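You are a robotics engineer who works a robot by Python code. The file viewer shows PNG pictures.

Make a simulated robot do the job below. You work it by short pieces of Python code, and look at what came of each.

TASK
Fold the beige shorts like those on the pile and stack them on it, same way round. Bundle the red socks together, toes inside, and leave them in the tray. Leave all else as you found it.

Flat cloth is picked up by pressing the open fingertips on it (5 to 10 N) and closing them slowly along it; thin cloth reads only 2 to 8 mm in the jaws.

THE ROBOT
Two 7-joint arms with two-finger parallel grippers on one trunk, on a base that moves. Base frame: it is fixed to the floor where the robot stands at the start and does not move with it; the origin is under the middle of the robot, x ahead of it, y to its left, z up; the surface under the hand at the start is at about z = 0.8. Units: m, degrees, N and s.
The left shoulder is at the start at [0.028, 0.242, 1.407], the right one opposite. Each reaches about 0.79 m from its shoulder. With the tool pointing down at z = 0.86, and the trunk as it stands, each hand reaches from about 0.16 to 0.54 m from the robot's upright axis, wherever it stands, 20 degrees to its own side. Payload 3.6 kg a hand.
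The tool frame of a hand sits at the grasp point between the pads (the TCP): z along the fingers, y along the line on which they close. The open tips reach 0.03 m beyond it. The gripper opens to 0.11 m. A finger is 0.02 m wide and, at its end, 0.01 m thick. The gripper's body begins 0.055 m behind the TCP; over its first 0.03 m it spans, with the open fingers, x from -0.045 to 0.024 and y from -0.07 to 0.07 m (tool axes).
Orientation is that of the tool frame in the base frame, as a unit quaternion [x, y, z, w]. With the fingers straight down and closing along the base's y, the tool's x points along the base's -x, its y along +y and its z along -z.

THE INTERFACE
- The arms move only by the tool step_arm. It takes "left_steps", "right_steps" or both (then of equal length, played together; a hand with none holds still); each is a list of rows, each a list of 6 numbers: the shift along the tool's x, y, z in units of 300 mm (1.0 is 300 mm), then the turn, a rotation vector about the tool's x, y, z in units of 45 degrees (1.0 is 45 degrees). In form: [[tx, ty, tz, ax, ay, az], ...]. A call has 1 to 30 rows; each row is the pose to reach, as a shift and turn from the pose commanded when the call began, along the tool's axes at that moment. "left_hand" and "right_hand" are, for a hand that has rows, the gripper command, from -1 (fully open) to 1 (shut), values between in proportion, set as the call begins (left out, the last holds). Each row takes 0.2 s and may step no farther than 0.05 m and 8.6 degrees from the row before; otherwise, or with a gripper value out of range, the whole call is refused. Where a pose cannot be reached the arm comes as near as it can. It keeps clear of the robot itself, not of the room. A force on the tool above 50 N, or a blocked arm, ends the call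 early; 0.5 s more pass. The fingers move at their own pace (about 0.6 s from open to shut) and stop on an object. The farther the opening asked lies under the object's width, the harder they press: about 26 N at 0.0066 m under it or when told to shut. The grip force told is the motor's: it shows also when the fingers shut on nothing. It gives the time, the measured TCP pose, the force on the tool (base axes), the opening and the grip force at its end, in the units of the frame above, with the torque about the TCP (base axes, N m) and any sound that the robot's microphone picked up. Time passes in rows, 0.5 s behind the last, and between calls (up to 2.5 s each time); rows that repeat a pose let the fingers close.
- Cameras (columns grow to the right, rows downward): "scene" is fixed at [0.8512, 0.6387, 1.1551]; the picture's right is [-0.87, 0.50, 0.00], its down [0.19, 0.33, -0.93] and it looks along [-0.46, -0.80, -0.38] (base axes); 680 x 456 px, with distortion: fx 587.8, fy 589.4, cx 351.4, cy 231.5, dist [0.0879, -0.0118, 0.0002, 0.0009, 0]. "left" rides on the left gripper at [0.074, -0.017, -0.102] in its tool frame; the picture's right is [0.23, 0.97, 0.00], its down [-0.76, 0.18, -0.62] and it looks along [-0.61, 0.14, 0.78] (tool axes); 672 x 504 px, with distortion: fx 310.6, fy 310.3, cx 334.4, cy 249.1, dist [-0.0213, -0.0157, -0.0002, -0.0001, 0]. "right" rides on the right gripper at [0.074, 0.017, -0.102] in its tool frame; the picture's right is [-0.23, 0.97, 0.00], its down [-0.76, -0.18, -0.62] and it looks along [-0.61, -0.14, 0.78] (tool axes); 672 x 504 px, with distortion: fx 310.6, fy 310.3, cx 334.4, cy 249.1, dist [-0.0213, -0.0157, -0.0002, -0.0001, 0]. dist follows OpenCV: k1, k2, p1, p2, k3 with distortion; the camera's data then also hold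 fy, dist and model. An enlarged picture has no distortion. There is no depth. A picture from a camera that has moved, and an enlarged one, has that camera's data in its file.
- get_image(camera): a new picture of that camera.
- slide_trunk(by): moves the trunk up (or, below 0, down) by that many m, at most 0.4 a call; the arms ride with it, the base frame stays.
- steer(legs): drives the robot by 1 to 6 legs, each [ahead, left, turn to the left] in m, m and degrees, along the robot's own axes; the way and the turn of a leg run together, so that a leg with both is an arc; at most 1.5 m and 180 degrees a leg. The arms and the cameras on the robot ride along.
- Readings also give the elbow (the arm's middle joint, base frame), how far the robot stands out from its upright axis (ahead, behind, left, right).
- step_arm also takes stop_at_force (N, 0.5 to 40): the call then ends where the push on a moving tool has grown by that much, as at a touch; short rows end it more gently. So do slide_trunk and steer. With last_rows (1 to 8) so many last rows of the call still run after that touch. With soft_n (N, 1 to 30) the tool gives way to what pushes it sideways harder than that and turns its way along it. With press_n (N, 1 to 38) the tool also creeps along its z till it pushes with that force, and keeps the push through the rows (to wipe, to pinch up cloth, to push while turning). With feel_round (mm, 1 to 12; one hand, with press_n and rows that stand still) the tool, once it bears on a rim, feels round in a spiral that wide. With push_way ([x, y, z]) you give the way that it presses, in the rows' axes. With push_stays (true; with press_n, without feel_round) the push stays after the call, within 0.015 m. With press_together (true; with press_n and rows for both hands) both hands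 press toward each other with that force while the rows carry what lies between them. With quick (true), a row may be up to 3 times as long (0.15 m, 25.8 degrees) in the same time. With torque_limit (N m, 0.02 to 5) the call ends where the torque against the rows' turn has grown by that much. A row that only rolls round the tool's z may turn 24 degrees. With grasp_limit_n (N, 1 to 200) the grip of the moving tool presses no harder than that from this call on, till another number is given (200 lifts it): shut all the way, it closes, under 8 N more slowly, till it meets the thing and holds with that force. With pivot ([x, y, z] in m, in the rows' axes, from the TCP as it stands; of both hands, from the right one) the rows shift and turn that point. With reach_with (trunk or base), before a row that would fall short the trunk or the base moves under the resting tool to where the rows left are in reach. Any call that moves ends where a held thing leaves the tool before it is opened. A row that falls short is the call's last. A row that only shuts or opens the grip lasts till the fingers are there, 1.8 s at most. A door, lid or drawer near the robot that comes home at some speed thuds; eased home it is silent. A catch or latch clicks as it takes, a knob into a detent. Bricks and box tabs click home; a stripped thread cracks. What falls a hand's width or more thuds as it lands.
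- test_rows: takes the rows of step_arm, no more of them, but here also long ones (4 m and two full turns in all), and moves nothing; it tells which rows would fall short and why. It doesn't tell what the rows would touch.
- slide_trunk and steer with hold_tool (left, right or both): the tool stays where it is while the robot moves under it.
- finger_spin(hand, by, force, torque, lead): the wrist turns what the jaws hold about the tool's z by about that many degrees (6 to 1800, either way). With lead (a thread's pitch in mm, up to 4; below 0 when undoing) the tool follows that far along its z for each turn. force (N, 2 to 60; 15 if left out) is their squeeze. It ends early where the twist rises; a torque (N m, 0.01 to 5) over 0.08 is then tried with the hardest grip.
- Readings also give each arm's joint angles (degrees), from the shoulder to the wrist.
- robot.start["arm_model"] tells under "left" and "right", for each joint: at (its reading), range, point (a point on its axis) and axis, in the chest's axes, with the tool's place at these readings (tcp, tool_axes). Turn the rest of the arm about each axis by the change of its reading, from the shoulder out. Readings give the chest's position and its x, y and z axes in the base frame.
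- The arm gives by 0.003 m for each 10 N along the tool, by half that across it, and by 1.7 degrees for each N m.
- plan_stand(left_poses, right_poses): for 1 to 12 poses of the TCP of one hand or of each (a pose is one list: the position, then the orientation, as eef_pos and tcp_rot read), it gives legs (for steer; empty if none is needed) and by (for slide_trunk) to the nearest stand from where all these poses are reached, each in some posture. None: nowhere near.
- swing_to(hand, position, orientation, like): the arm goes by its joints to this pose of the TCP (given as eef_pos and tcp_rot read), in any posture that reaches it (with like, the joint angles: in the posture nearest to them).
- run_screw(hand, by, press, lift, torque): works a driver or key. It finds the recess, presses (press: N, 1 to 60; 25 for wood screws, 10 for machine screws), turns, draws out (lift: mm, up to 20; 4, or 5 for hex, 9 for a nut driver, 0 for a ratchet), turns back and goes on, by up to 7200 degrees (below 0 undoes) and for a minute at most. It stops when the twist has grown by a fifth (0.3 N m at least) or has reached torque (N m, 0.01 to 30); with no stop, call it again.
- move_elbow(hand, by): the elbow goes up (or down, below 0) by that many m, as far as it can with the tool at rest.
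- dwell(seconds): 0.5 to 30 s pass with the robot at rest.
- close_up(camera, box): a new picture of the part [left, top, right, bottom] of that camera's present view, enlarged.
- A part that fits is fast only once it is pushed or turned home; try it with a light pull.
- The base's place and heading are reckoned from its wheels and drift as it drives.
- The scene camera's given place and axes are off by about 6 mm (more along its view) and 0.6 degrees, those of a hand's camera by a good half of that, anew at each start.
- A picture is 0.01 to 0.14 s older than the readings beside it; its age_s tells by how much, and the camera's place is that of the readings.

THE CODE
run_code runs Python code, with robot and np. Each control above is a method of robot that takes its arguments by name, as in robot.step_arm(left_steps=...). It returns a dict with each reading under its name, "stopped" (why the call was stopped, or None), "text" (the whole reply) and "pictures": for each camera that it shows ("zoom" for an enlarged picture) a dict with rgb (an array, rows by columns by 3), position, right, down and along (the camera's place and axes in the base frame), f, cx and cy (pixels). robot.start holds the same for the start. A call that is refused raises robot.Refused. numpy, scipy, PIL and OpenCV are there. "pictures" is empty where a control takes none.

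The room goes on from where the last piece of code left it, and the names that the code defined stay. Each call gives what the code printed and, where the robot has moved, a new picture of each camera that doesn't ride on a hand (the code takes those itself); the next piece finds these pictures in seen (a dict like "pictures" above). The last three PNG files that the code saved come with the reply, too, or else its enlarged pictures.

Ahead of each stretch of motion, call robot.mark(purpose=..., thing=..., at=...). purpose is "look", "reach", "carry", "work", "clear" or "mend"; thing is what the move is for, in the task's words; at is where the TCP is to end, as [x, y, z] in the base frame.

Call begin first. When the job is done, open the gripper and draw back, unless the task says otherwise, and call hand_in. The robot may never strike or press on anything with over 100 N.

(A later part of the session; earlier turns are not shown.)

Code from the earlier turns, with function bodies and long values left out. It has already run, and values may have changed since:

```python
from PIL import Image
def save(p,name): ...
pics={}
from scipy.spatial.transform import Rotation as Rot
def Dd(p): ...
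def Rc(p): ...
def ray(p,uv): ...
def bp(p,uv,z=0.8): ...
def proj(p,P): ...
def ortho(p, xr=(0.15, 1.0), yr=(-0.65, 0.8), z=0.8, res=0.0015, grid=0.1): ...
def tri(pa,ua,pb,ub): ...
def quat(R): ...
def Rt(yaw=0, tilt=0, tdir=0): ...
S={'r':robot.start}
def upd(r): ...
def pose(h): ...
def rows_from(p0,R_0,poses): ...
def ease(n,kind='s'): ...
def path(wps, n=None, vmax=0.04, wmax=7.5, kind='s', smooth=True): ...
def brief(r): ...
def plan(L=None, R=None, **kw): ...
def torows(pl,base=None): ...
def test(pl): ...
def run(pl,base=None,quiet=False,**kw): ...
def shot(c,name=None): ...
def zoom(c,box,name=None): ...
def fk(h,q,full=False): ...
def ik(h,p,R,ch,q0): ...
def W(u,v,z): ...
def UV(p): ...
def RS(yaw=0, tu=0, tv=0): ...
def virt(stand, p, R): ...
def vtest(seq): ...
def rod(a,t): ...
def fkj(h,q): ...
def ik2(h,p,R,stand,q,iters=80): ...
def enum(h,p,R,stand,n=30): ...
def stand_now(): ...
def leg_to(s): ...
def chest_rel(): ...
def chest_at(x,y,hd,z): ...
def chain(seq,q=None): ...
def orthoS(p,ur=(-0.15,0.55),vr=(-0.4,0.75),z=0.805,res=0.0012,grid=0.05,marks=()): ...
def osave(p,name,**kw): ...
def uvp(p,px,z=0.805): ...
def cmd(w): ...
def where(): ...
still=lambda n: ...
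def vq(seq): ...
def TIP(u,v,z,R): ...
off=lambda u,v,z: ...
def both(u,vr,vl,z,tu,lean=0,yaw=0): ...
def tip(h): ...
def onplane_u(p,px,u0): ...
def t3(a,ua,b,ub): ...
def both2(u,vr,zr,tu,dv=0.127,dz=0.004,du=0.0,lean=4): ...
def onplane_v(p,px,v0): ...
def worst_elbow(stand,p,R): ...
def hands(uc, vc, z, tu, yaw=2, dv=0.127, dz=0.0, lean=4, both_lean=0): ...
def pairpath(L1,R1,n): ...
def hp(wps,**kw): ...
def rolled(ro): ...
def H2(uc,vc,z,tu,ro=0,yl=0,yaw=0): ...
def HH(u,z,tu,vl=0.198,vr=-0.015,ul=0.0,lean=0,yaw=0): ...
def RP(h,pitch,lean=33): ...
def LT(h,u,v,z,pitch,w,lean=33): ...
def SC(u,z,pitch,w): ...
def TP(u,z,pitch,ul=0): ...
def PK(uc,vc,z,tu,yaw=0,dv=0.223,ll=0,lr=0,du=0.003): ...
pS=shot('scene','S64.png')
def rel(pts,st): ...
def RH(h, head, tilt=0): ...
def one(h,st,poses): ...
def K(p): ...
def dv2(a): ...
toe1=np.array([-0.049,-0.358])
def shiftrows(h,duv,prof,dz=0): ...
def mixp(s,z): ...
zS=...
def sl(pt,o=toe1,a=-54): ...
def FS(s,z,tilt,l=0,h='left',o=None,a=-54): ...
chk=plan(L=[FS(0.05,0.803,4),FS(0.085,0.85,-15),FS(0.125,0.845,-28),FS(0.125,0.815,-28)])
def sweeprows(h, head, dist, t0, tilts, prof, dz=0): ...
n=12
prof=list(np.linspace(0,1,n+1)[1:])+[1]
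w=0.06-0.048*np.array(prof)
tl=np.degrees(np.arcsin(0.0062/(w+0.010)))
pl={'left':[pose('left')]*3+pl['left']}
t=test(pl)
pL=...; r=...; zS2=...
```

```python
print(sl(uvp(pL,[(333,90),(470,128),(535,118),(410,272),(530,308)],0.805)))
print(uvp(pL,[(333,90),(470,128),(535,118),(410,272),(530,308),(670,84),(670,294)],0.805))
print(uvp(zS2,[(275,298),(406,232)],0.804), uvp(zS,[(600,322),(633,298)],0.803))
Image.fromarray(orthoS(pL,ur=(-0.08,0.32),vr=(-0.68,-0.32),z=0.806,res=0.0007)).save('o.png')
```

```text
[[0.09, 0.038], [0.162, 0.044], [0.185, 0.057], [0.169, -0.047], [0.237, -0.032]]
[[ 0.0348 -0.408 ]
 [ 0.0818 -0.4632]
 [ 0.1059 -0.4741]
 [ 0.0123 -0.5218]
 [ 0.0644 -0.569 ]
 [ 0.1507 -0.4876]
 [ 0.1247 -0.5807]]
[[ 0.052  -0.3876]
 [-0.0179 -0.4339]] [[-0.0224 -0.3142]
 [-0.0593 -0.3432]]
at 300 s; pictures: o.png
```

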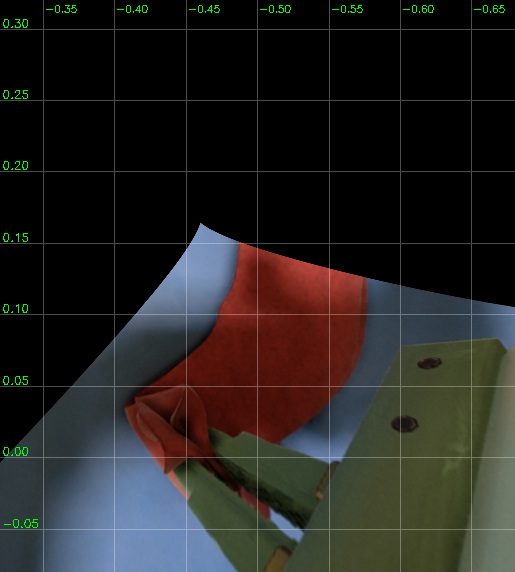

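```python
pl=plan(L=[FS(0.135,0.832,-28),FS(0.143,0.819,-28)],n=4)
r=run(pl,quiet=True); print(r['left_contact_force'])
pl=plan(L=[FS(0.156,0.823,-22),FS(0.166,0.828,-14),FS(0.16,0.85,-8),FS(0.125,0.862,4)],n=10)
pl={'left':[pose('left')]*1+pl['left']}
t=test(pl)
if 'every row' in t['text']:
    r=run(pl,left_hand=cmd(0.035)); print(tip('left'),sl(tip('left')[None,:2]))
    pL=shot('left','L79.png'); zS2=zoom('scene',(230,160,390,267),'zS2.png')
```

```text
[0.1, -0.1, -0.3]
every row is in reach
{'clock': 306.7, 'stopped': None, 'robot x, y, heading': [0.1214, -0.1814, 3.8], 'chest position': [0.1756, -0.1746, 1.1864]}
left pos [0.4632, -0.2238, 0.8922] F [-0.1, 0.2, 0.1] w 0.0347 g 0.3 q [85.6, 3.0, -97.6, 106.4, 103.2, -99.6, -18.5] el [0.4842, 0.075, 1.1101]
right pos [0.6224, -0.4762, 1.0] F [0.0, 0.0, 0.5] w 0.0296 g 0.1 q [120.3, 58.9, -117.3, 103.9, 127.1, -94.7, -9.8] el [0.4, -0.656, 1.24]
left err mm [-0.1  0.3  0.3] deg 0.2
[ 0.02435697 -0.45888581  0.86227833] [[0.125, 0.0]]
at 307 s; pictures: scene, L79.png, zS2.png
```

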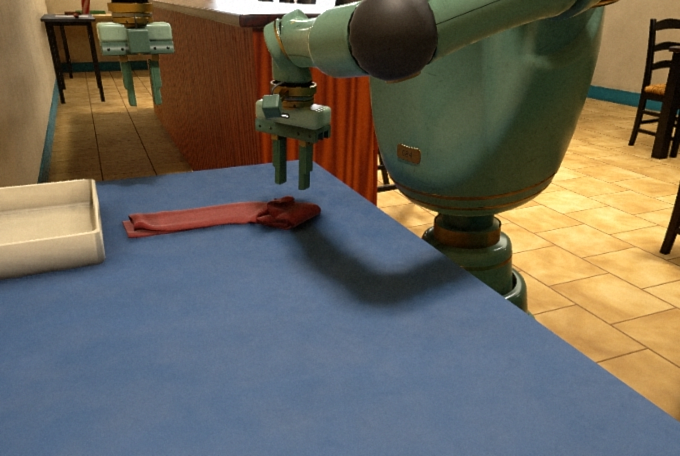

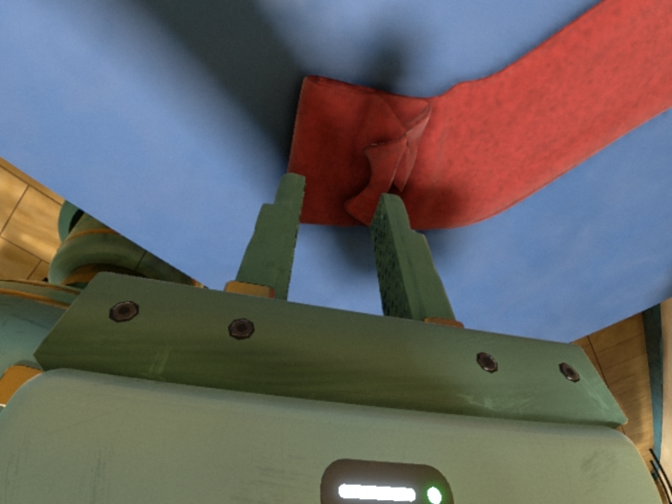

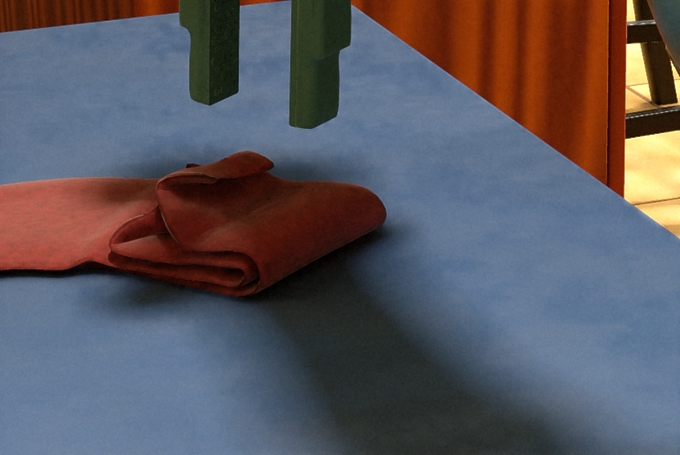

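```python
print('fold',sl(uvp(pL,[(303,77),(289,165)],0.812)))
print('lump front',sl(uvp(pL,[(431,103),(402,188)],0.818)),'tip',sl(uvp(pL,[(365,150),(345,205)],0.828)))
print('inner corner',sl(uvp(pL,[(440,95),(480,80)],0.805)),'outer',sl(uvp(pL,[(310,224),(440,229),(500,212)],0.805)))
zL=zoom('left',(260,40,520,250),'zL.png')
Image.fromarray(orthoS(pL,ur=(-0.08,0.32),vr=(-0.68,-0.32),z=0.81,res=0.0007)).save('o.png')
```

```text
fold [[0.102, 0.041], [0.102, -0.009]]
lump front [[0.171, 0.044], [0.174, -0.008]] tip [[0.141, 0.015], [0.139, -0.021]]
inner corner [[0.18, 0.047], [0.199, 0.06]] outer [[0.123, -0.054], [0.222, -0.041], [0.261, -0.018]]
at 307 s; pictures: zL.png, o.png
```

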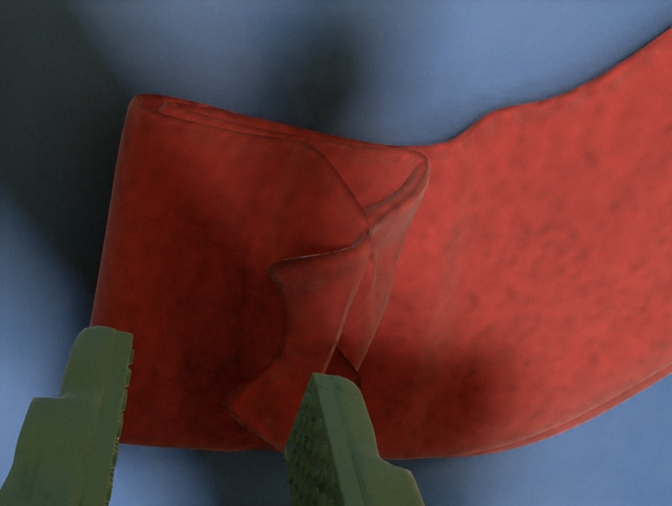

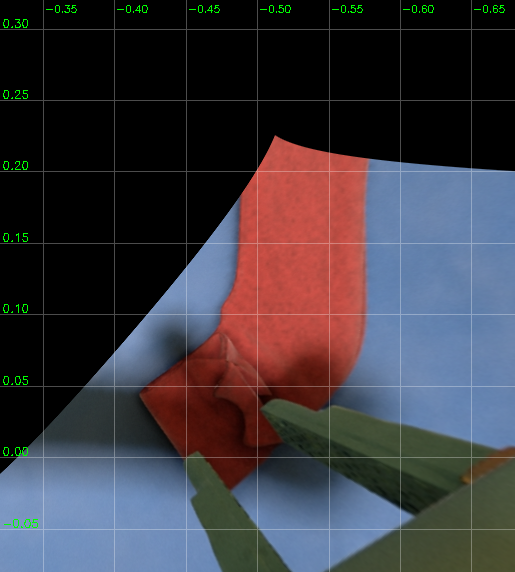

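```python
def Rfrom(e,tilt,h):
    # e: unit edge direction (u,v,z), pointing to the left of the travel; tilt: tips toward travel
    E=W(*e)-W(0,0,0); E/=np.linalg.norm(E)
    x=E if h=='left' else -E
    d=np.array([0,0,-1.]); d=d-(d@E)*E; d/=np.linalg.norm(d)
    f=np.cross(d,E)  # travel direction
    z=d*np.cos(np.radians(tilt))+f*np.sin(np.radians(tilt))
    return np.c_[x,np.cross(z,x),z]
print(np.abs(Rfrom(np.r_[dv2(36),0],20,'right')-RH('right',-54,20)).max())
def flip(h,P0,z0,head,Hp,nh,z1,tilts,phis,lean=0.6,shrink=0.9):
    n=dv2(nh); d=(np.array(Hp)-P0)@n; ax=np.r_[dv2(nh+90),0]; out=[]
    for ph,tt in zip(phis,tilts):
        a=np.radians(ph); p=P0+n*d*(1-np.cos(a)); z=z0+(z1-z0)*ph/180+shrink*d*np.sin(a)
        e=Rot.from_rotvec(ax*a).apply(np.r_[dv2(head+90),0]); e[2]*=lean
        out.append(TIP(*p,z,Rfrom(e/np.linalg.norm(e),tt,h)))
    return out
P0=toe1+0.128*dv2(-54)-0.003*dv2(36); Hp=toe1+0.202*dv2(-54)
fl=flip('right',P0,0.808,-54,Hp,-30,0.832,[24,14,0,-15,-28,-34],[30,60,90,120,150,180])
for p,R in fl: print(np.round(np.r_[UV(p+0.03*R[:,2])[0],(p+0.03*R[:,2])[2]],3))
Lp=TIP(0.06,-0.16,0.99,RH('left',-20,5))
pre=[FS(0.118,0.87,14,-0.003,'right'),FS(0.1145,0.808,14,-0.003,'right'),FS(0.128,0.808,26,-0.003,'right')]
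tp={'left':[TIP(0.04,-0.30,0.93,RH('left',-40,5))]+[Lp]*(len(pre)+len(fl)),'right':[TIP(0.12,-0.60,0.94,RH('right',-25,5))]+pre+fl}
t=test(tp)
```

```text
2.220446049250313e-16
[ 0.032 -0.468  0.843]
[ 0.054 -0.481  0.87 ]
[ 0.083 -0.498  0.882]
[ 0.113 -0.515  0.878]
[ 0.135 -0.528  0.859]
[ 0.143 -0.532  0.832]
every row is in reach
at 307 s; pictures: scene
```

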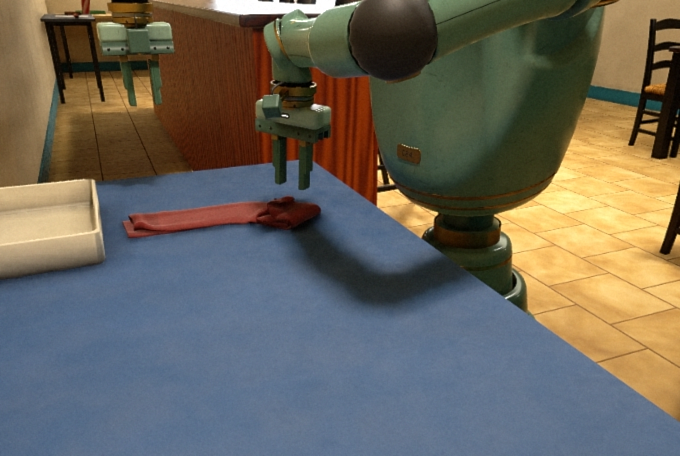

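```python
pl=plan(L=[TIP(0.035,-0.36,0.92,RH('left',-45,5)),Lp],R=[TIP(0.13,-0.61,0.94,RH('right',-22,5)),FS(0.112,0.862,14,-0.003,'right')],n=13)
dm=min(np.linalg.norm(a[0]-b[0]) for a,b in zip(pl['left'],pl['right'])); print('min dist',dm)
t=test(pl)
if 'every row' in t['text']:
    robot.mark(purpose='reach',thing='rolled toes of the red socks',at=[float(x) for x in FS(0.1145,0.808,14,-0.003,'right')[0]])
    r=run(pl,right_hand=cmd(0.044),left_hand=cmd(0.06))
    pR=shot('right','R80.png')
    Image.fromarray(orthoS(pR,ur=(-0.08,0.32),vr=(-0.68,-0.32),z=0.81,res=0.0007)).save('o.png')
```

```text
min dist 0.2672130757718653
every row is in reach
{'clock': 309.8, 'stopped': None, 'robot x, y, heading': [0.1214, -0.1814, 3.8], 'chest position': [0.1754, -0.1742, 1.1867]}
left pos [0.5307, 0.069, 1.0197] F [0.1, -0.3, 0.2] w 0.0597 g 0.0 q [104.3, 56.1, -91.8, 123.5, 124.2, -104.6, -19.8] el [0.3619, 0.323, 1.203]
right pos [0.4517, -0.2087, 0.8915] F [0.2, 0.1, 0.2] w 0.0437 g 0.1 q [113.5, 2.4, -124.5, 121.1, 108.7, -79.7, 112.0] el [0.5151, -0.384, 1.2489]
left err mm [-0.5  0.6 -0.2] deg 0.2
right err mm [-0.1  1.1  0.4] deg 0.2
at 310 s; pictures: scene, R80.png, o.png
```

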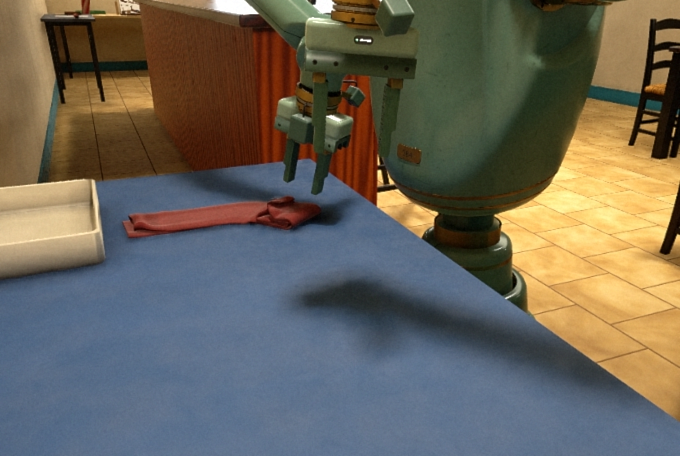

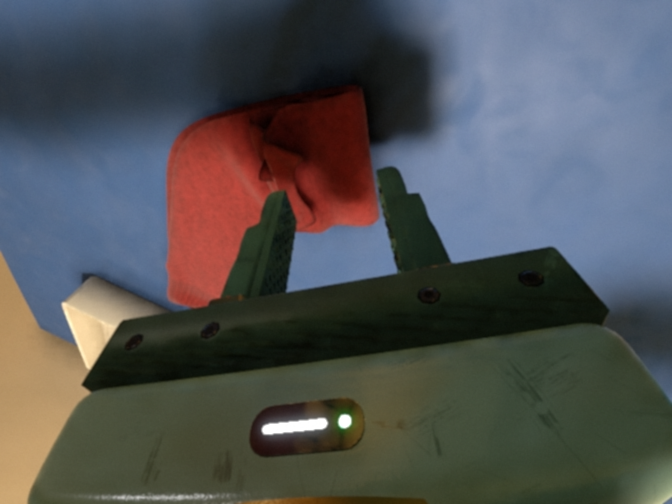

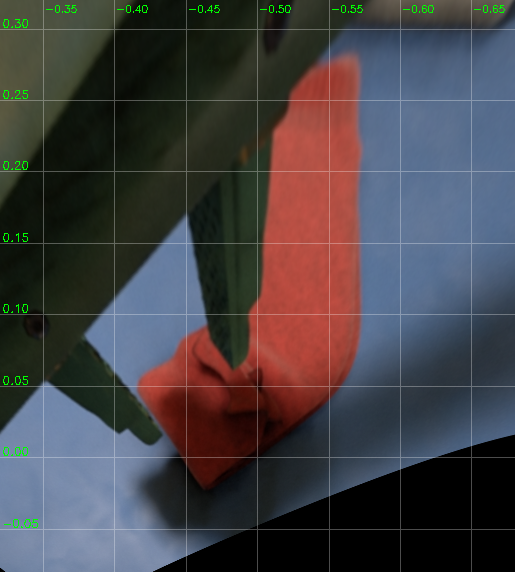

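```python
e=np.array(sl(uvp(pR,[(362,88),(378,218)],0.814))); print(e)
s_e=e[:,0].mean(); l_e=e[:,1].mean(); print(s_e,l_e)
sC=s_e-0.007+0.0215
pl=plan(R=[FS(sC-0.002,0.83,13,l_e,'right'),FS(sC,0.813,13,l_e,'right')],n=4)
r=run(pl,quiet=True); print(r['right_contact_force'])
r=upd(robot.step_arm(right_steps=still(5),press_n=5)); brief(r); print(tip('right'),sl(tip('right')[None,:2]))
print(np.array(S['r']['right_wrist_torque'])@ (W(*dv2(36),0)-W(0,0,0)))
pR=shot('right','R81.png'); zS2=zoom('scene',(230,160,390,267),'zS2.png')
```

```text
[[ 0.099 -0.04 ]
 [ 0.102  0.041]]
0.1005 0.0005000000000000004
[0.2, -0.1, 0.6]
{'clock': 312.2, 'stopped': None, 'robot x, y, heading': [0.1214, -0.1814, 3.8], 'chest position': [0.1751, -0.1741, 1.1872]}
left pos [0.5298, 0.0689, 1.0199] F [-0.1, 0.0, 0.1] w 0.0597 g 0.0 q [104.4, 56.0, -91.9, 123.6, 124.2, -104.6, -19.2] el [0.362, 0.3231, 1.2041]
right pos [0.4567, -0.2127, 0.8385] F [-0.6, -1.1, 4.8] w 0.0437 g 0.1 q [105.8, 2.2, -129.2, 116.7, 99.3, -76.9, 111.7] el [0.5211, -0.384, 1.2061]
[ 0.01946244 -0.45221106  0.80926984] [[0.116, 0.0]]
0.07798743400423769
at 312 s; pictures: scene, R81.png, zS2.png
```

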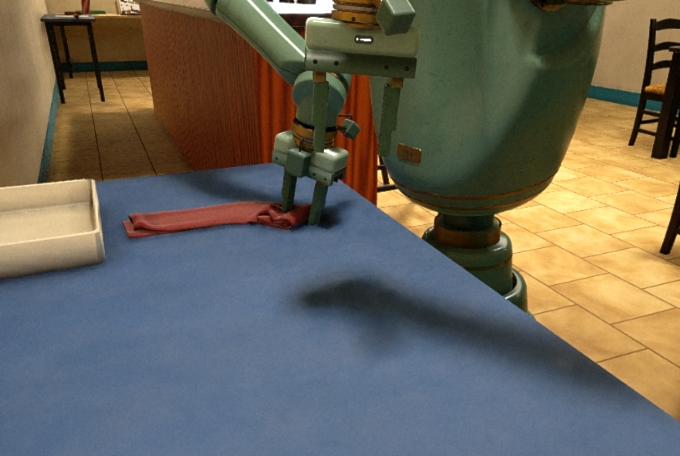

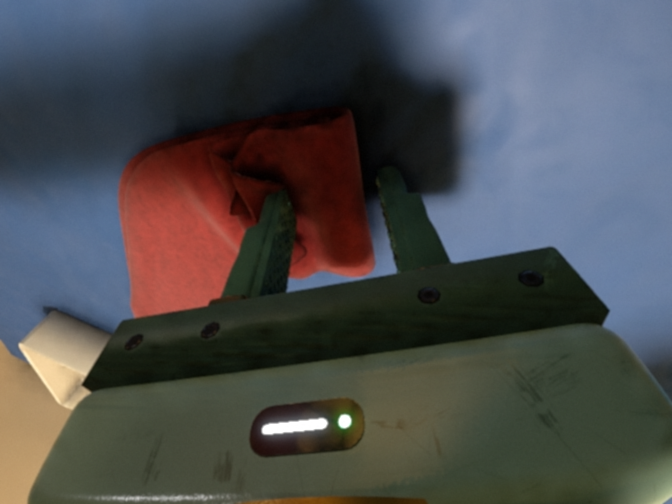

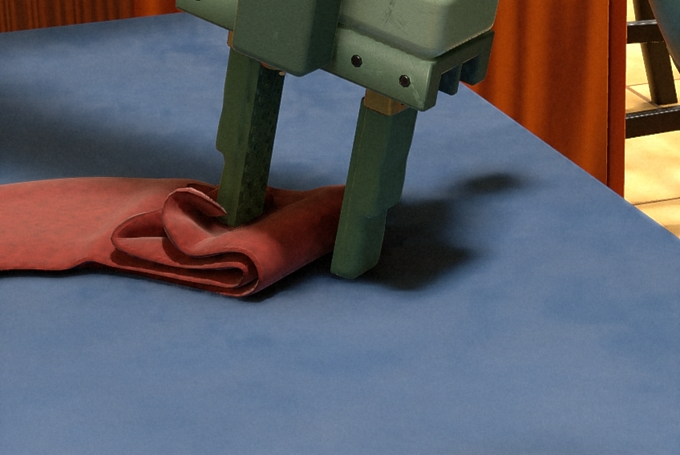

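```python
n=10; prof=list(np.linspace(0,1,n+1)[1:])+[1]
tl=[13,13,13,13.5,14,15,16.5,18,20,22,22]
robot.mark(purpose='work',thing='red socks',at=[float(x) for x in fl[-1][0]])
r=upd(robot.step_arm(right_steps=sweeprows('right',-54,0.011,13,tl,prof),right_hand=1,press_n=5,grasp_limit_n=7)); brief(r); print(tip('right'),sl(tip('right')[None,:2]))
pR=shot('right','R82.png'); zS2=zoom('scene',(230,160,390,267),'zS2.png')
```

```text
{'clock': 314.9, 'stopped': None, 'robot x, y, heading': [0.1214, -0.1814, 3.7], 'chest position': [0.1754, -0.1739, 1.1871]}
left pos [0.53, 0.069, 1.0198] F [-0.1, -0.1, 0.0] w 0.0597 g 0.1 q [104.5, 56.0, -91.9, 123.6, 124.3, -104.6, -19.1] el [0.362, 0.322, 1.2041]
right pos [0.4607, -0.2186, 0.8362] F [0.1, 0.0, 3.8] w 0.009 g 5.4 q [107.4, -5.1, -132.4, 113.9, 104.2, -82.0, 116.7] el [0.514, -0.3459, 1.2121]
[ 0.02681947 -0.46129079  0.80841678] [[0.128, 0.001]]
at 315 s; pictures: scene, R82.png, zS2.png
```

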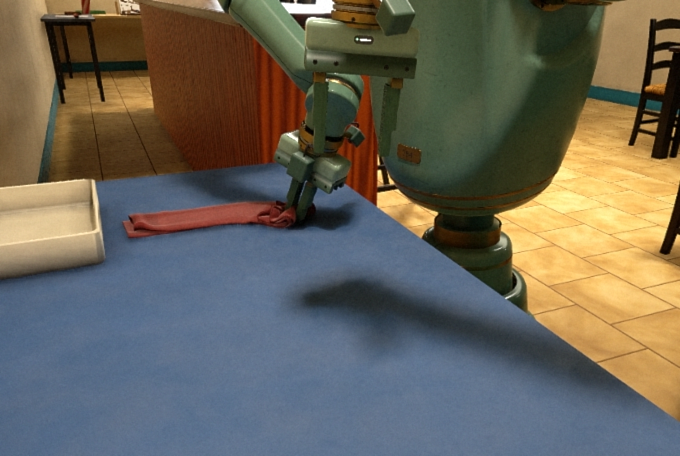

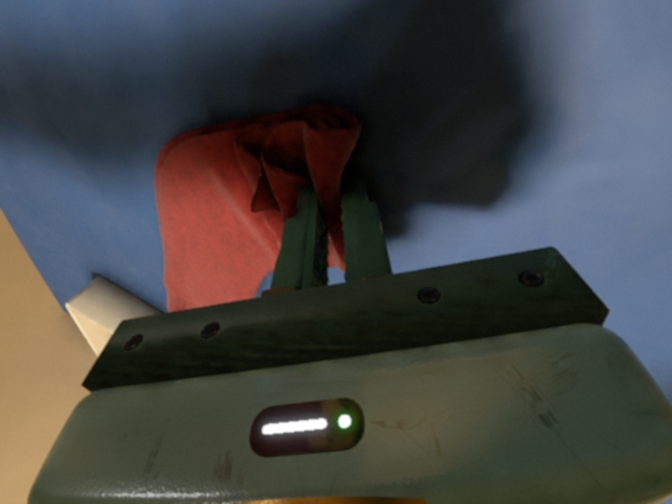

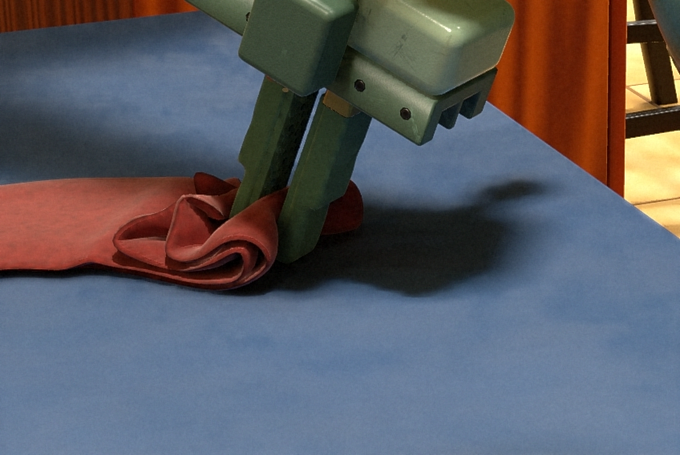

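```python
P0=tip('right')[:2]
fl=flip('right',P0,0.808,-54,Hp,-30,0.836,[22,14,0,-15,-28,-34],[30,60,90,120,150,180],shrink=0.75)
pl=plan(R=fl,n=16); pl={'right':[pose('right')]*2+pl['right']}
t=test(pl)
if 'every row' in t['text']:
    r=run(pl,right_hand=1,grasp_limit_n=20); print(tip('right'))
    pR=shot('right','R83.png'); zS2=zoom('scene',(110,150,340,303),'zS2.png')
    Image.fromarray(orthoS(pR,ur=(-0.02,0.34),vr=(-0.68,-0.38),z=0.815,res=0.0006)).save('o.png')
```

```text
every row is in reach
{'clock': 319.1, 'stopped': None, 'robot x, y, heading': [0.1214, -0.1814, 3.8], 'chest position': [0.1755, -0.1739, 1.1868]}
left pos [0.5302, 0.069, 1.0198] F [0.2, -0.2, 0.0] w 0.0597 g 0.1 q [104.5, 56.0, -91.9, 123.6, 124.3, -104.6, -19.1] el [0.362, 0.3229, 1.2041]
right pos [0.5911, -0.3121, 0.8589] F [-0.5, -0.1, 0.7] w 0.0066 g 19.6 q [88.2, 28.1, -105.3, 72.1, 149.9, -104.6, -2.0] el [0.4989, -0.518, 1.1251]
right err mm [ 0.2 -0.1 -2. ] deg 0.3
[ 0.14337079 -0.52866728  0.83410363]
at 319 s; pictures: scene, R83.png, zS2.png, o.png
```

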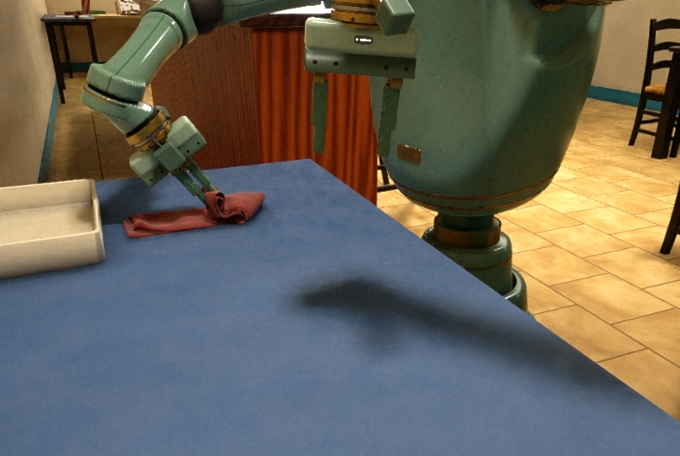

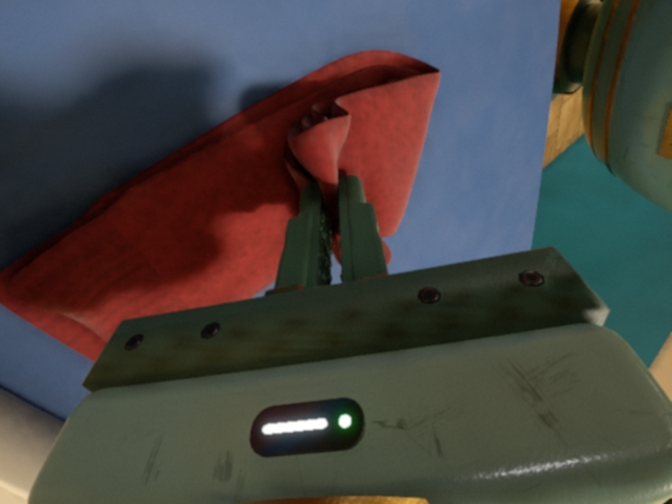

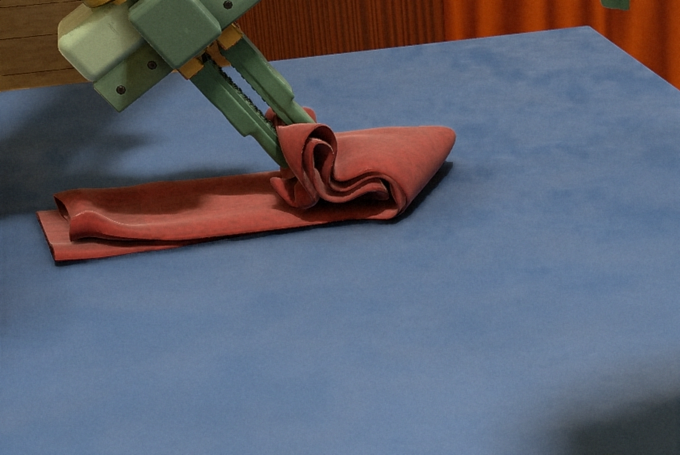

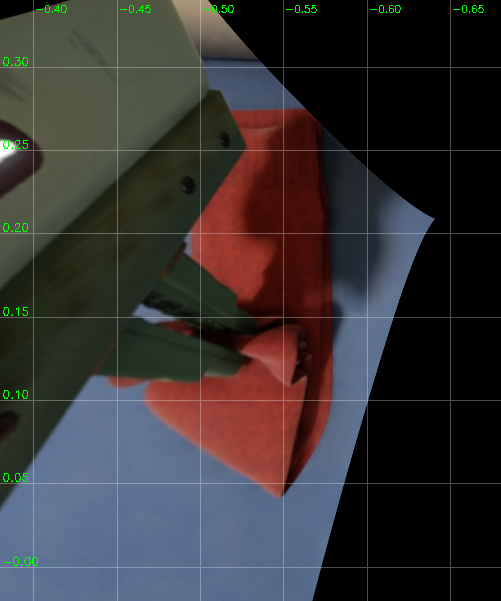

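```python
def PT2(u,v,z,head,tilt,h='right'): return TIP(u,v,z,RH(h,head,tilt))
u0,v0,z0=tip('right')
pl=plan(R=[PT2(u0+0.004,v0,0.831,-6,-33)],n=2); a=pl['right']
b=path([a[-1],PT2(u0+0.022,v0,0.848,-6,-28),PT2(u0+0.02,v0,0.885,-8,-15),PT2(0.09,-0.525,0.895,-14,12)],n=11)
pl={'right':a+[a[-1]]+b}
t=test(pl)
if 'every row' in t['text']:
    r=run(pl,right_hand=cmd(0.03)); print(tip('right'))
    pR=shot('right','R84.png'); zS2=zoom('scene',(110,150,340,303),'zS2.png')
    Image.fromarray(orthoS(pR,ur=(-0.02,0.34),vr=(-0.68,-0.38),z=0.82,res=0.0006)).save('o.png')
```

```text
every row is in reach
{'clock': 322.4, 'stopped': None, 'robot x, y, heading': [0.1214, -0.1814, 3.8], 'chest position': [0.1752, -0.1741, 1.1868]}
left pos [0.53, 0.0688, 1.0199] F [-0.1, -0.3, 0.1] w 0.0597 g 0.0 q [104.5, 56.0, -91.9, 123.6, 124.3, -104.6, -19.1] el [0.362, 0.3229, 1.2041]
right pos [0.5153, -0.2967, 0.9242] F [-0.1, -0.2, 0.3] w 0.0296 g 0.2 q [106.0, 35.3, -114.0, 130.0, 98.4, -92.0, 59.1] el [0.4878, -0.5559, 1.2081]
right err mm [-0.8 -0.1 -0.1] deg 0.2
[ 0.08923361 -0.52511428  0.89486696]
at 322 s; pictures: scene, R84.png, zS2.png, o.png
```

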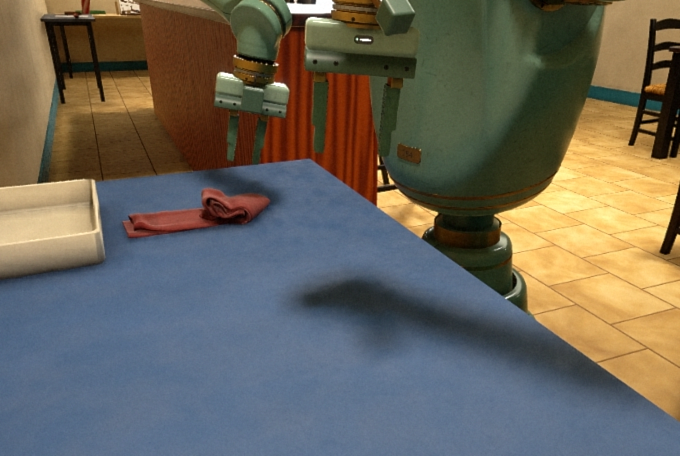

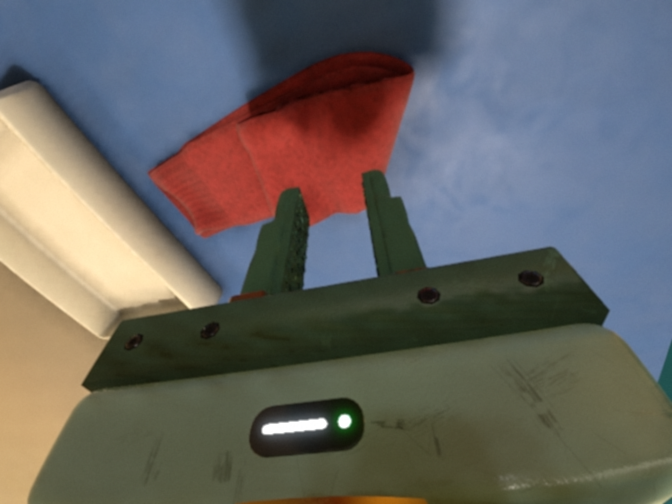

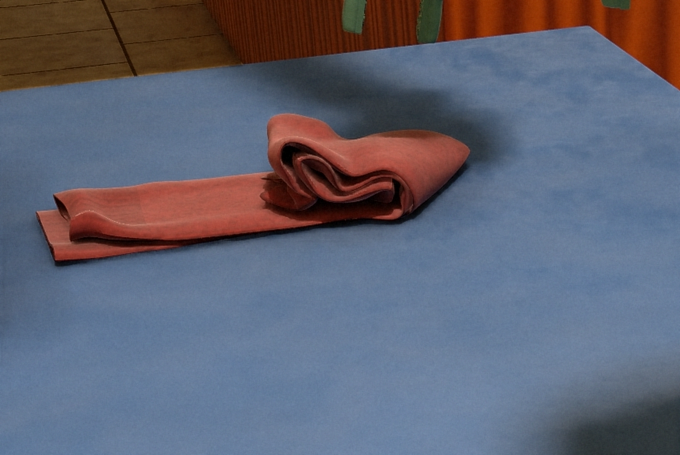

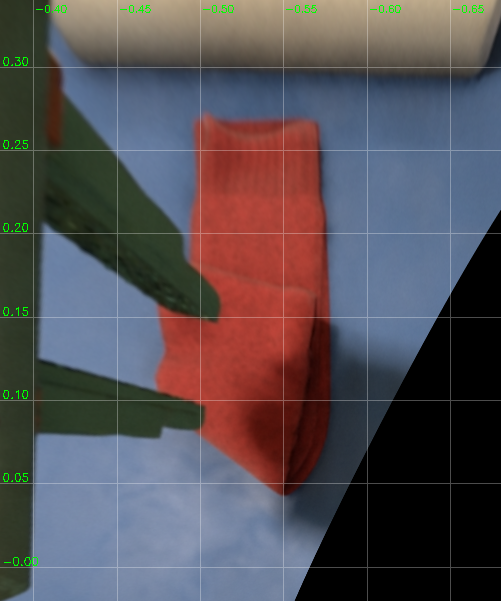

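```python
print('fold',uvp(pR,[(413,72),(387,168)],0.82).tolist(),'front',uvp(pR,[(238,124),(268,200)],0.845).tolist())
E0=np.array([0.0725,-0.514]); hd=-26
P0=E0+0.028*dv2(hd); Hp=np.array([0.171,-0.53])
fl=flip('right',P0,0.81,hd,Hp,-2,0.842,[26,16,3,-10,-18,-22],[30,60,90,120,150,180],shrink=0.6)
for p,R in fl: print(np.round(np.r_[UV(p+0.03*R[:,2])[0],(p+0.03*R[:,2])[2]],3))
G=lambda s,z,t_: PT2(*(E0+s*dv2(hd)),z,hd,t_)
t=test({'right':[G(0.015,0.81,16),G(0.028,0.81,27)]+fl+[PT2(0.26,-0.53,0.86,20,-18)]})
if 'every row' in t['text']:
    robot.mark(purpose='reach',thing='rolled red socks',at=[float(x) for x in G(0.015,0.81,16)[0]])
    pl=plan(R=[G(0.010,0.845,16),G(0.0155,0.8155,16)],n=5)
    r=run(pl,right_hand=cmd(0.048),quiet=True); print(r['right_contact_force'])
    r=upd(robot.step_arm(right_steps=still(5),press_n=5)); brief(r); print(tip('right'))
    print(np.array(S['r']['right_wrist_torque'])@ (W(*dv2(hd+90),0)-W(0,0,0)))
    pR=shot('right','R85.png'); zS2=zoom('scene',(160,160,310,260),'zS2.png')
```

```text
fold [[0.0433, -0.5494], [0.0782, -0.4998]] front [[0.1452, -0.5709], [0.1593, -0.5184]]
[ 0.107 -0.527  0.837]
[ 0.134 -0.528  0.859]
[ 0.171 -0.529  0.87 ]
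[ 0.208 -0.53   0.869]
[ 0.235 -0.531  0.859]
[ 0.244 -0.531  0.842]
every row is in reach
[-0.3, -0.3, 0.7]
{'clock': 325.1, 'stopped': None, 'robot x, y, heading': [0.1214, -0.1814, 3.8], 'chest position': [0.175, -0.1739, 1.1869]}
left pos [0.5298, 0.069, 1.0199] F [-0.3, -0.4, 0.4] w 0.0597 g 0.1 q [104.4, 56.0, -91.9, 123.6, 124.2, -104.6, -19.2] el [0.362, 0.3229, 1.2041]
right pos [0.5128, -0.2903, 0.8406] F [-0.2, -0.8, 4.5] w 0.0472 g 0.0 q [95.7, 27.4, -120.8, 122.4, 85.4, -91.6, 77.3] el [0.504, -0.518, 1.1558]
[ 0.08729392 -0.52123258  0.81175418]
0.07515638945730671
at 325 s; pictures: scene, R85.png, zS2.png
```

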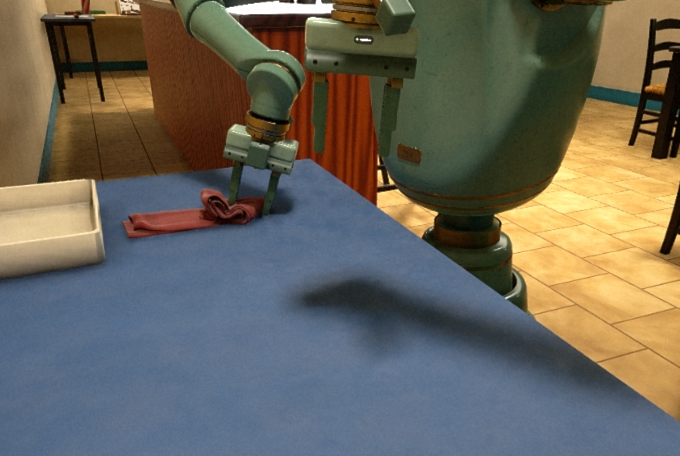

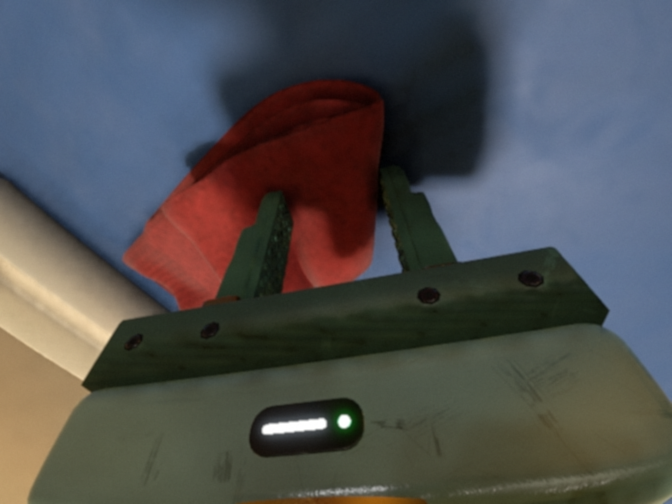

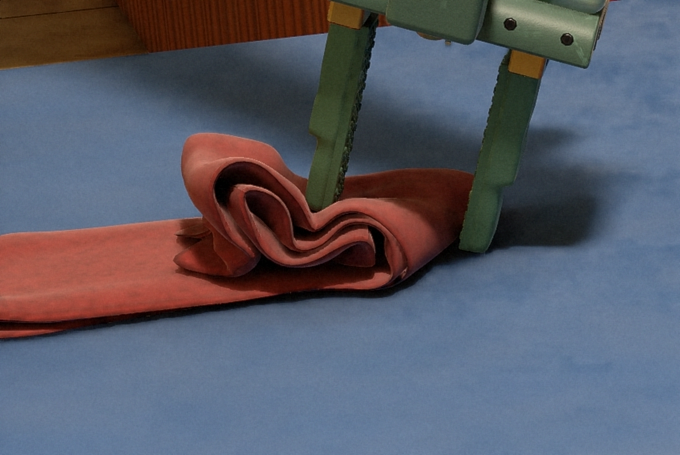

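```python
n=11; prof=list(np.linspace(0,1,n+1)[1:])+[1]
tl=[16,16,16,16,16.5,17,18,19.5,21,23,25,25]
robot.mark(purpose='work',thing='red socks',at=[float(x) for x in fl[-1][0]])
r=upd(robot.step_arm(right_steps=sweeprows('right',hd,0.012,16,tl,prof),right_hand=1,press_n=5,grasp_limit_n=7)); brief(r); print(tip('right'))
pR=shot('right','R86.png'); zS2=zoom('scene',(160,160,310,260),'zS2.png')
```

```text
{'clock': 328.1, 'stopped': None, 'robot x, y, heading': [0.1214, -0.1814, 3.8], 'chest position': [0.1749, -0.1739, 1.1869]}
left pos [0.5297, 0.0691, 1.0199] F [-0.3, -0.3, 0.4] w 0.0597 g 0.1 q [104.4, 56.0, -91.9, 123.6, 124.3, -104.6, -19.1] el [0.362, 0.3229, 1.2041]
right pos [0.5202, -0.2947, 0.8379] F [-0.8, -0.5, 5.1] w 0.0152 g 4.5 q [96.1, 22.8, -124.7, 122.6, 82.3, -99.4, 87.5] el [0.5111, -0.4948, 1.1561]
[ 0.09922807 -0.52670648  0.81074978]
at 328 s; pictures: scene, R86.png, zS2.png
```

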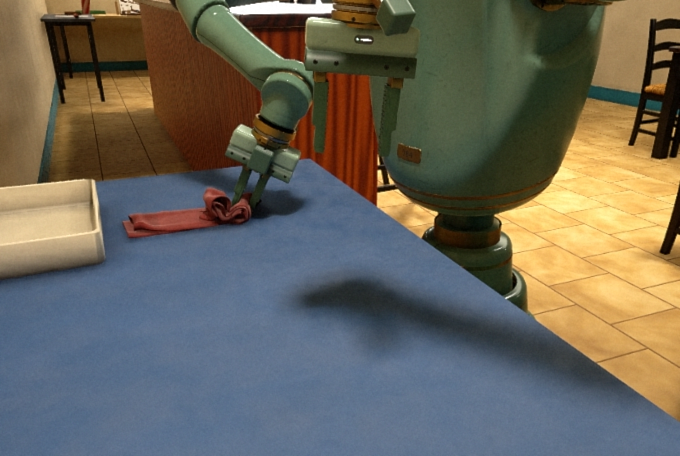

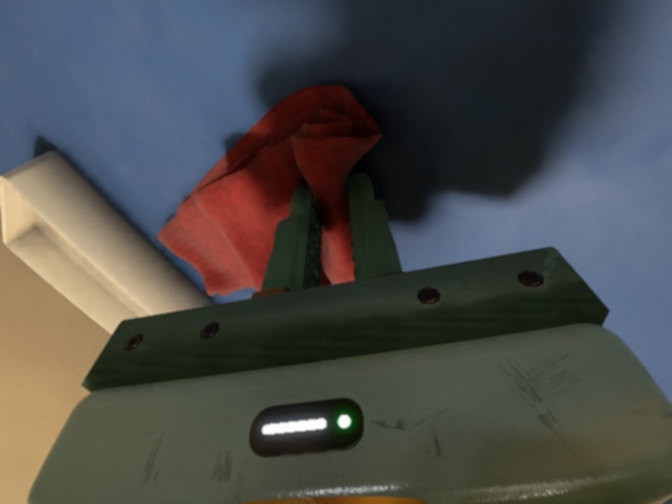

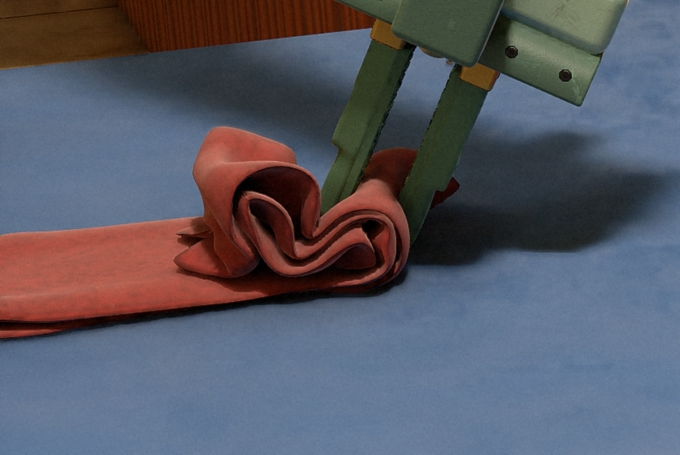

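```python
P0=tip('right')[:2]
fl=flip('right',P0,0.811,hd,Hp,-2,0.842,[24,16,3,-10,-18,-22],[30,60,90,120,150,180],shrink=0.58)
pl=plan(R=fl,n=16); pl={'right':[pose('right')]*2+pl['right']}
t=test(pl)
if 'every row' in t['text']:
    r=run(pl,right_hand=1,grasp_limit_n=20); print(tip('right'))
    pR=shot('right','R87.png'); zS2=zoom('scene',(90,155,260,269),'zS2.png')
    Image.fromarray(orthoS(pR,ur=(0.08,0.36),vr=(-0.68,-0.38),z=0.82,res=0.0006)).save('o.png')
```

```text
every row is in reach
{'clock': 332.8, 'stopped': None, 'robot x, y, heading': [0.1214, -0.1814, 3.8], 'chest position': [0.1754, -0.174, 1.1869]}
left pos [0.5301, 0.069, 1.0197] F [-0.5, -0.3, 0.2] w 0.0597 g 0.1 q [104.4, 56.0, -91.9, 123.6, 124.3, -104.6, -19.1] el [0.362, 0.3229, 1.2041]
right pos [0.6841, -0.3205, 0.8673] F [-0.2, -0.2, 0.6] w 0.0078 g 20.6 q [87.9, 14.7, -99.7, 47.9, 137.5, -116.2, -30.0] el [0.5151, -0.4469, 1.1231]
right err mm [ 0.2 -0.7 -2.5] deg 0.2
[ 0.24299636 -0.53241448  0.83952611]
at 333 s; pictures: scene, R87.png, zS2.png, o.png
```

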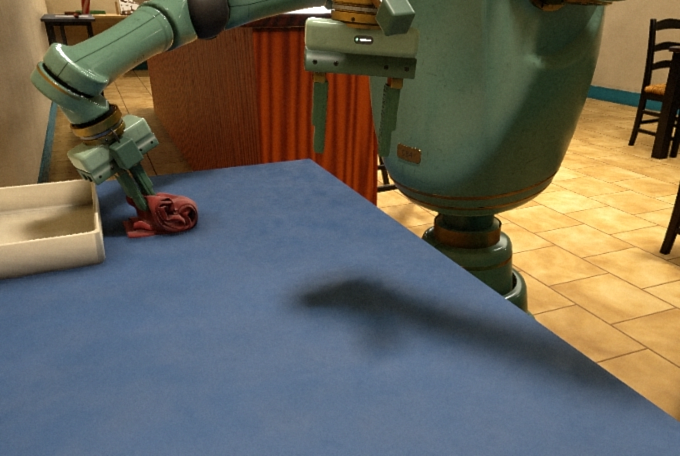

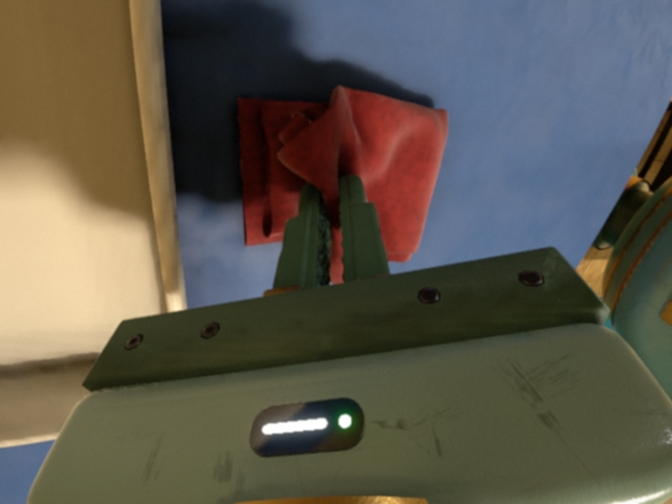

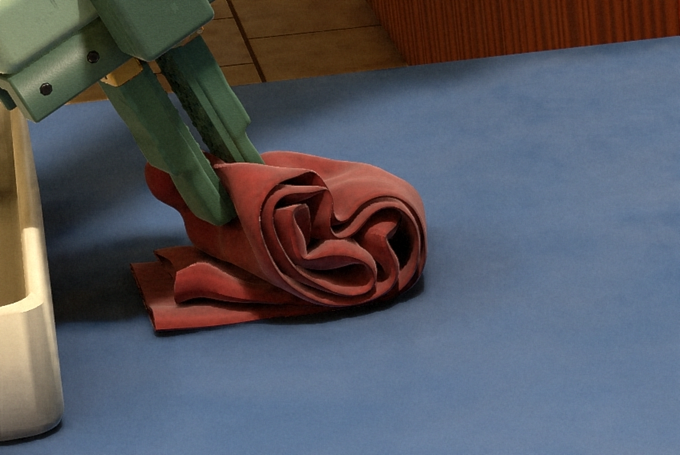

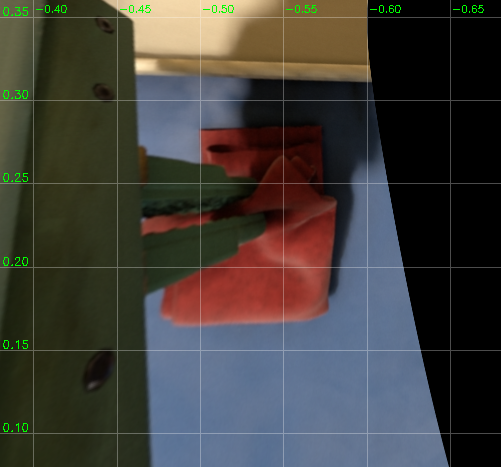

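```python
zT=zoom('scene',(0,150,170,290),'zT.png')
# tray corner heights from the scene camera
P=bp(pS,[(103,262)],0.802)[0]; print('scene base corner',UV(P))
for z in (0.85,0.855,0.86,0.865,0.87): print(z,'scene rim',uvp(pS,[(101,231),(93,179)],z).tolist(),'R87 rim',uvp(pR,[(160,20),(176,200),(186,310),(131,20)],z).tolist())
print('R87 floor edge',uvp(pR,[(100,362),(20,372)],0.806).tolist())
print('pR71 rim',uvp(pics['right'],[(0,0)],0.86))
```

```text
scene base corner [[ 0.33229247 -0.38476985]]
0.85 scene rim [[0.328, -0.3789], [0.3314, -0.6381]] R87 rim [[0.3095, -0.5948], [0.3109, -0.5391], [0.3131, -0.486], [0.3171, -0.5939]]
0.855 scene rim [[0.3277, -0.3654], [0.3311, -0.6203]] R87 rim [[0.3092, -0.5945], [0.3105, -0.5412], [0.3126, -0.4902], [0.3165, -0.5937]]
0.86 scene rim [[0.3274, -0.3519], [0.3307, -0.6026]] R87 rim [[0.3089, -0.5942], [0.3101, -0.5432], [0.3121, -0.4945], [0.3158, -0.5934]]
0.865 scene rim [[0.3272, -0.3385], [0.3304, -0.5849]] R87 rim [[0.3085, -0.5939], [0.3097, -0.5452], [0.3116, -0.4988], [0.3152, -0.5932]]
0.87 scene rim [[0.3269, -0.325], [0.3301, -0.5671]] R87 rim [[0.3082, -0.5936], [0.3094, -0.5473], [0.3112, -0.5031], [0.3145, -0.5929]]
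R87 floor edge [[0.3702, -0.4163], [0.4116, -0.4184]]
pR71 rim [[-0.1041 -0.7323]]
at 333 s; pictures: zT.png
```

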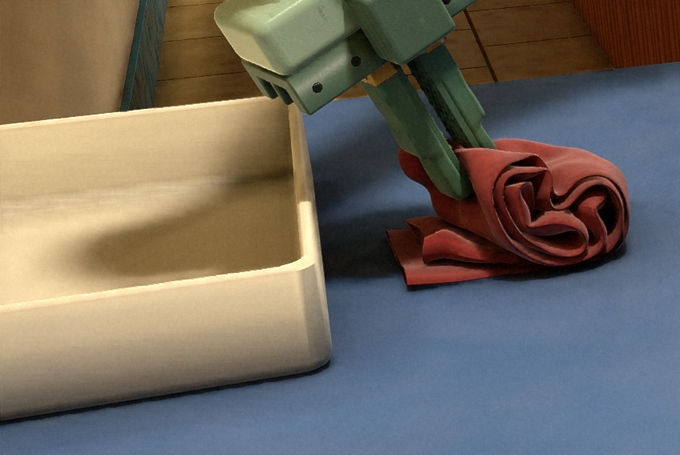

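```python
a=plan(R=[PT2(0.252,-0.534,0.825,18,-18)],n=4)
Rg=lambda t_: RS(180,t_,0)
tp={'right':[a['right'][-1],PT2(0.258,-0.533,0.865,18,-12),TIP(0.235,-0.53,0.895,RS(140,8,0)),TIP(0.20,-0.53,0.885,Rg(20)),TIP(0.225,-0.53,0.806,Rg(20)),TIP(0.25,-0.53,0.89,Rg(20)),TIP(0.39,-0.535,0.89,Rg(22)),TIP(0.425,-0.535,0.812,Rg(22))]}
t=test(tp)
r=run(a,quiet=True); print(r['right_contact_force'],tip('right'))
b=path([pose('right'),PT2(0.259,-0.533,0.85,18,-15),PT2(0.255,-0.533,0.88,22,-8)],n=5)
r=run({'right':[pose('right')]*2+b},right_hand=cmd(0.024),quiet=True)
robot.mark(purpose='reach',thing='bundle of red socks',at=[float(x) for x in TIP(0.225,-0.53,0.806,Rg(20))[0]])
pl=plan(R=[TIP(0.235,-0.53,0.895,RS(145,8,0)),TIP(0.20,-0.53,0.89,Rg(20))]); print(len(pl['right']))
t=test(pl)
if 'every row' in t['text']:
    r=run(pl,right_hand=-1); print(tip('right'))
    pR=shot('right','R88.png'); zS2=zoom('scene',(90,155,260,269),'zS2.png')
    Image.fromarray(orthoS(pR,ur=(0.08,0.36),vr=(-0.68,-0.38),z=0.825,res=0.0006)).save('o.png')
```

```text
every row is in reach
[-0.3, 0.7, 2.6] [ 0.25135533 -0.53371744  0.82596609]
13
every row is in reach
{'clock': 339.5, 'stopped': None, 'robot x, y, heading': [0.1214, -0.1814, 3.8], 'chest position': [0.1754, -0.1739, 1.1869]}
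left pos [0.5301, 0.0691, 1.0197] F [-0.3, 0.3, 0.1] w 0.0597 g 0.1 q [104.4, 56.0, -91.9, 123.6, 124.2, -104.6, -19.2] el [0.362, 0.3229, 1.2041]
right pos [0.6208, -0.3152, 0.9177] F [0.2, -0.3, 0.4] w 0.1096 g 0.0 q [88.8, 41.1, -95.1, 114.8, 88.4, -97.6, -62.7] el [0.47, -0.5819, 1.1391]
right err mm [ 0.3 -0.1 -0.5] deg 0.3
[ 0.20014892 -0.5300549   0.88945806]
at 339 s; pictures: scene, R88.png, zS2.png, o.png
```

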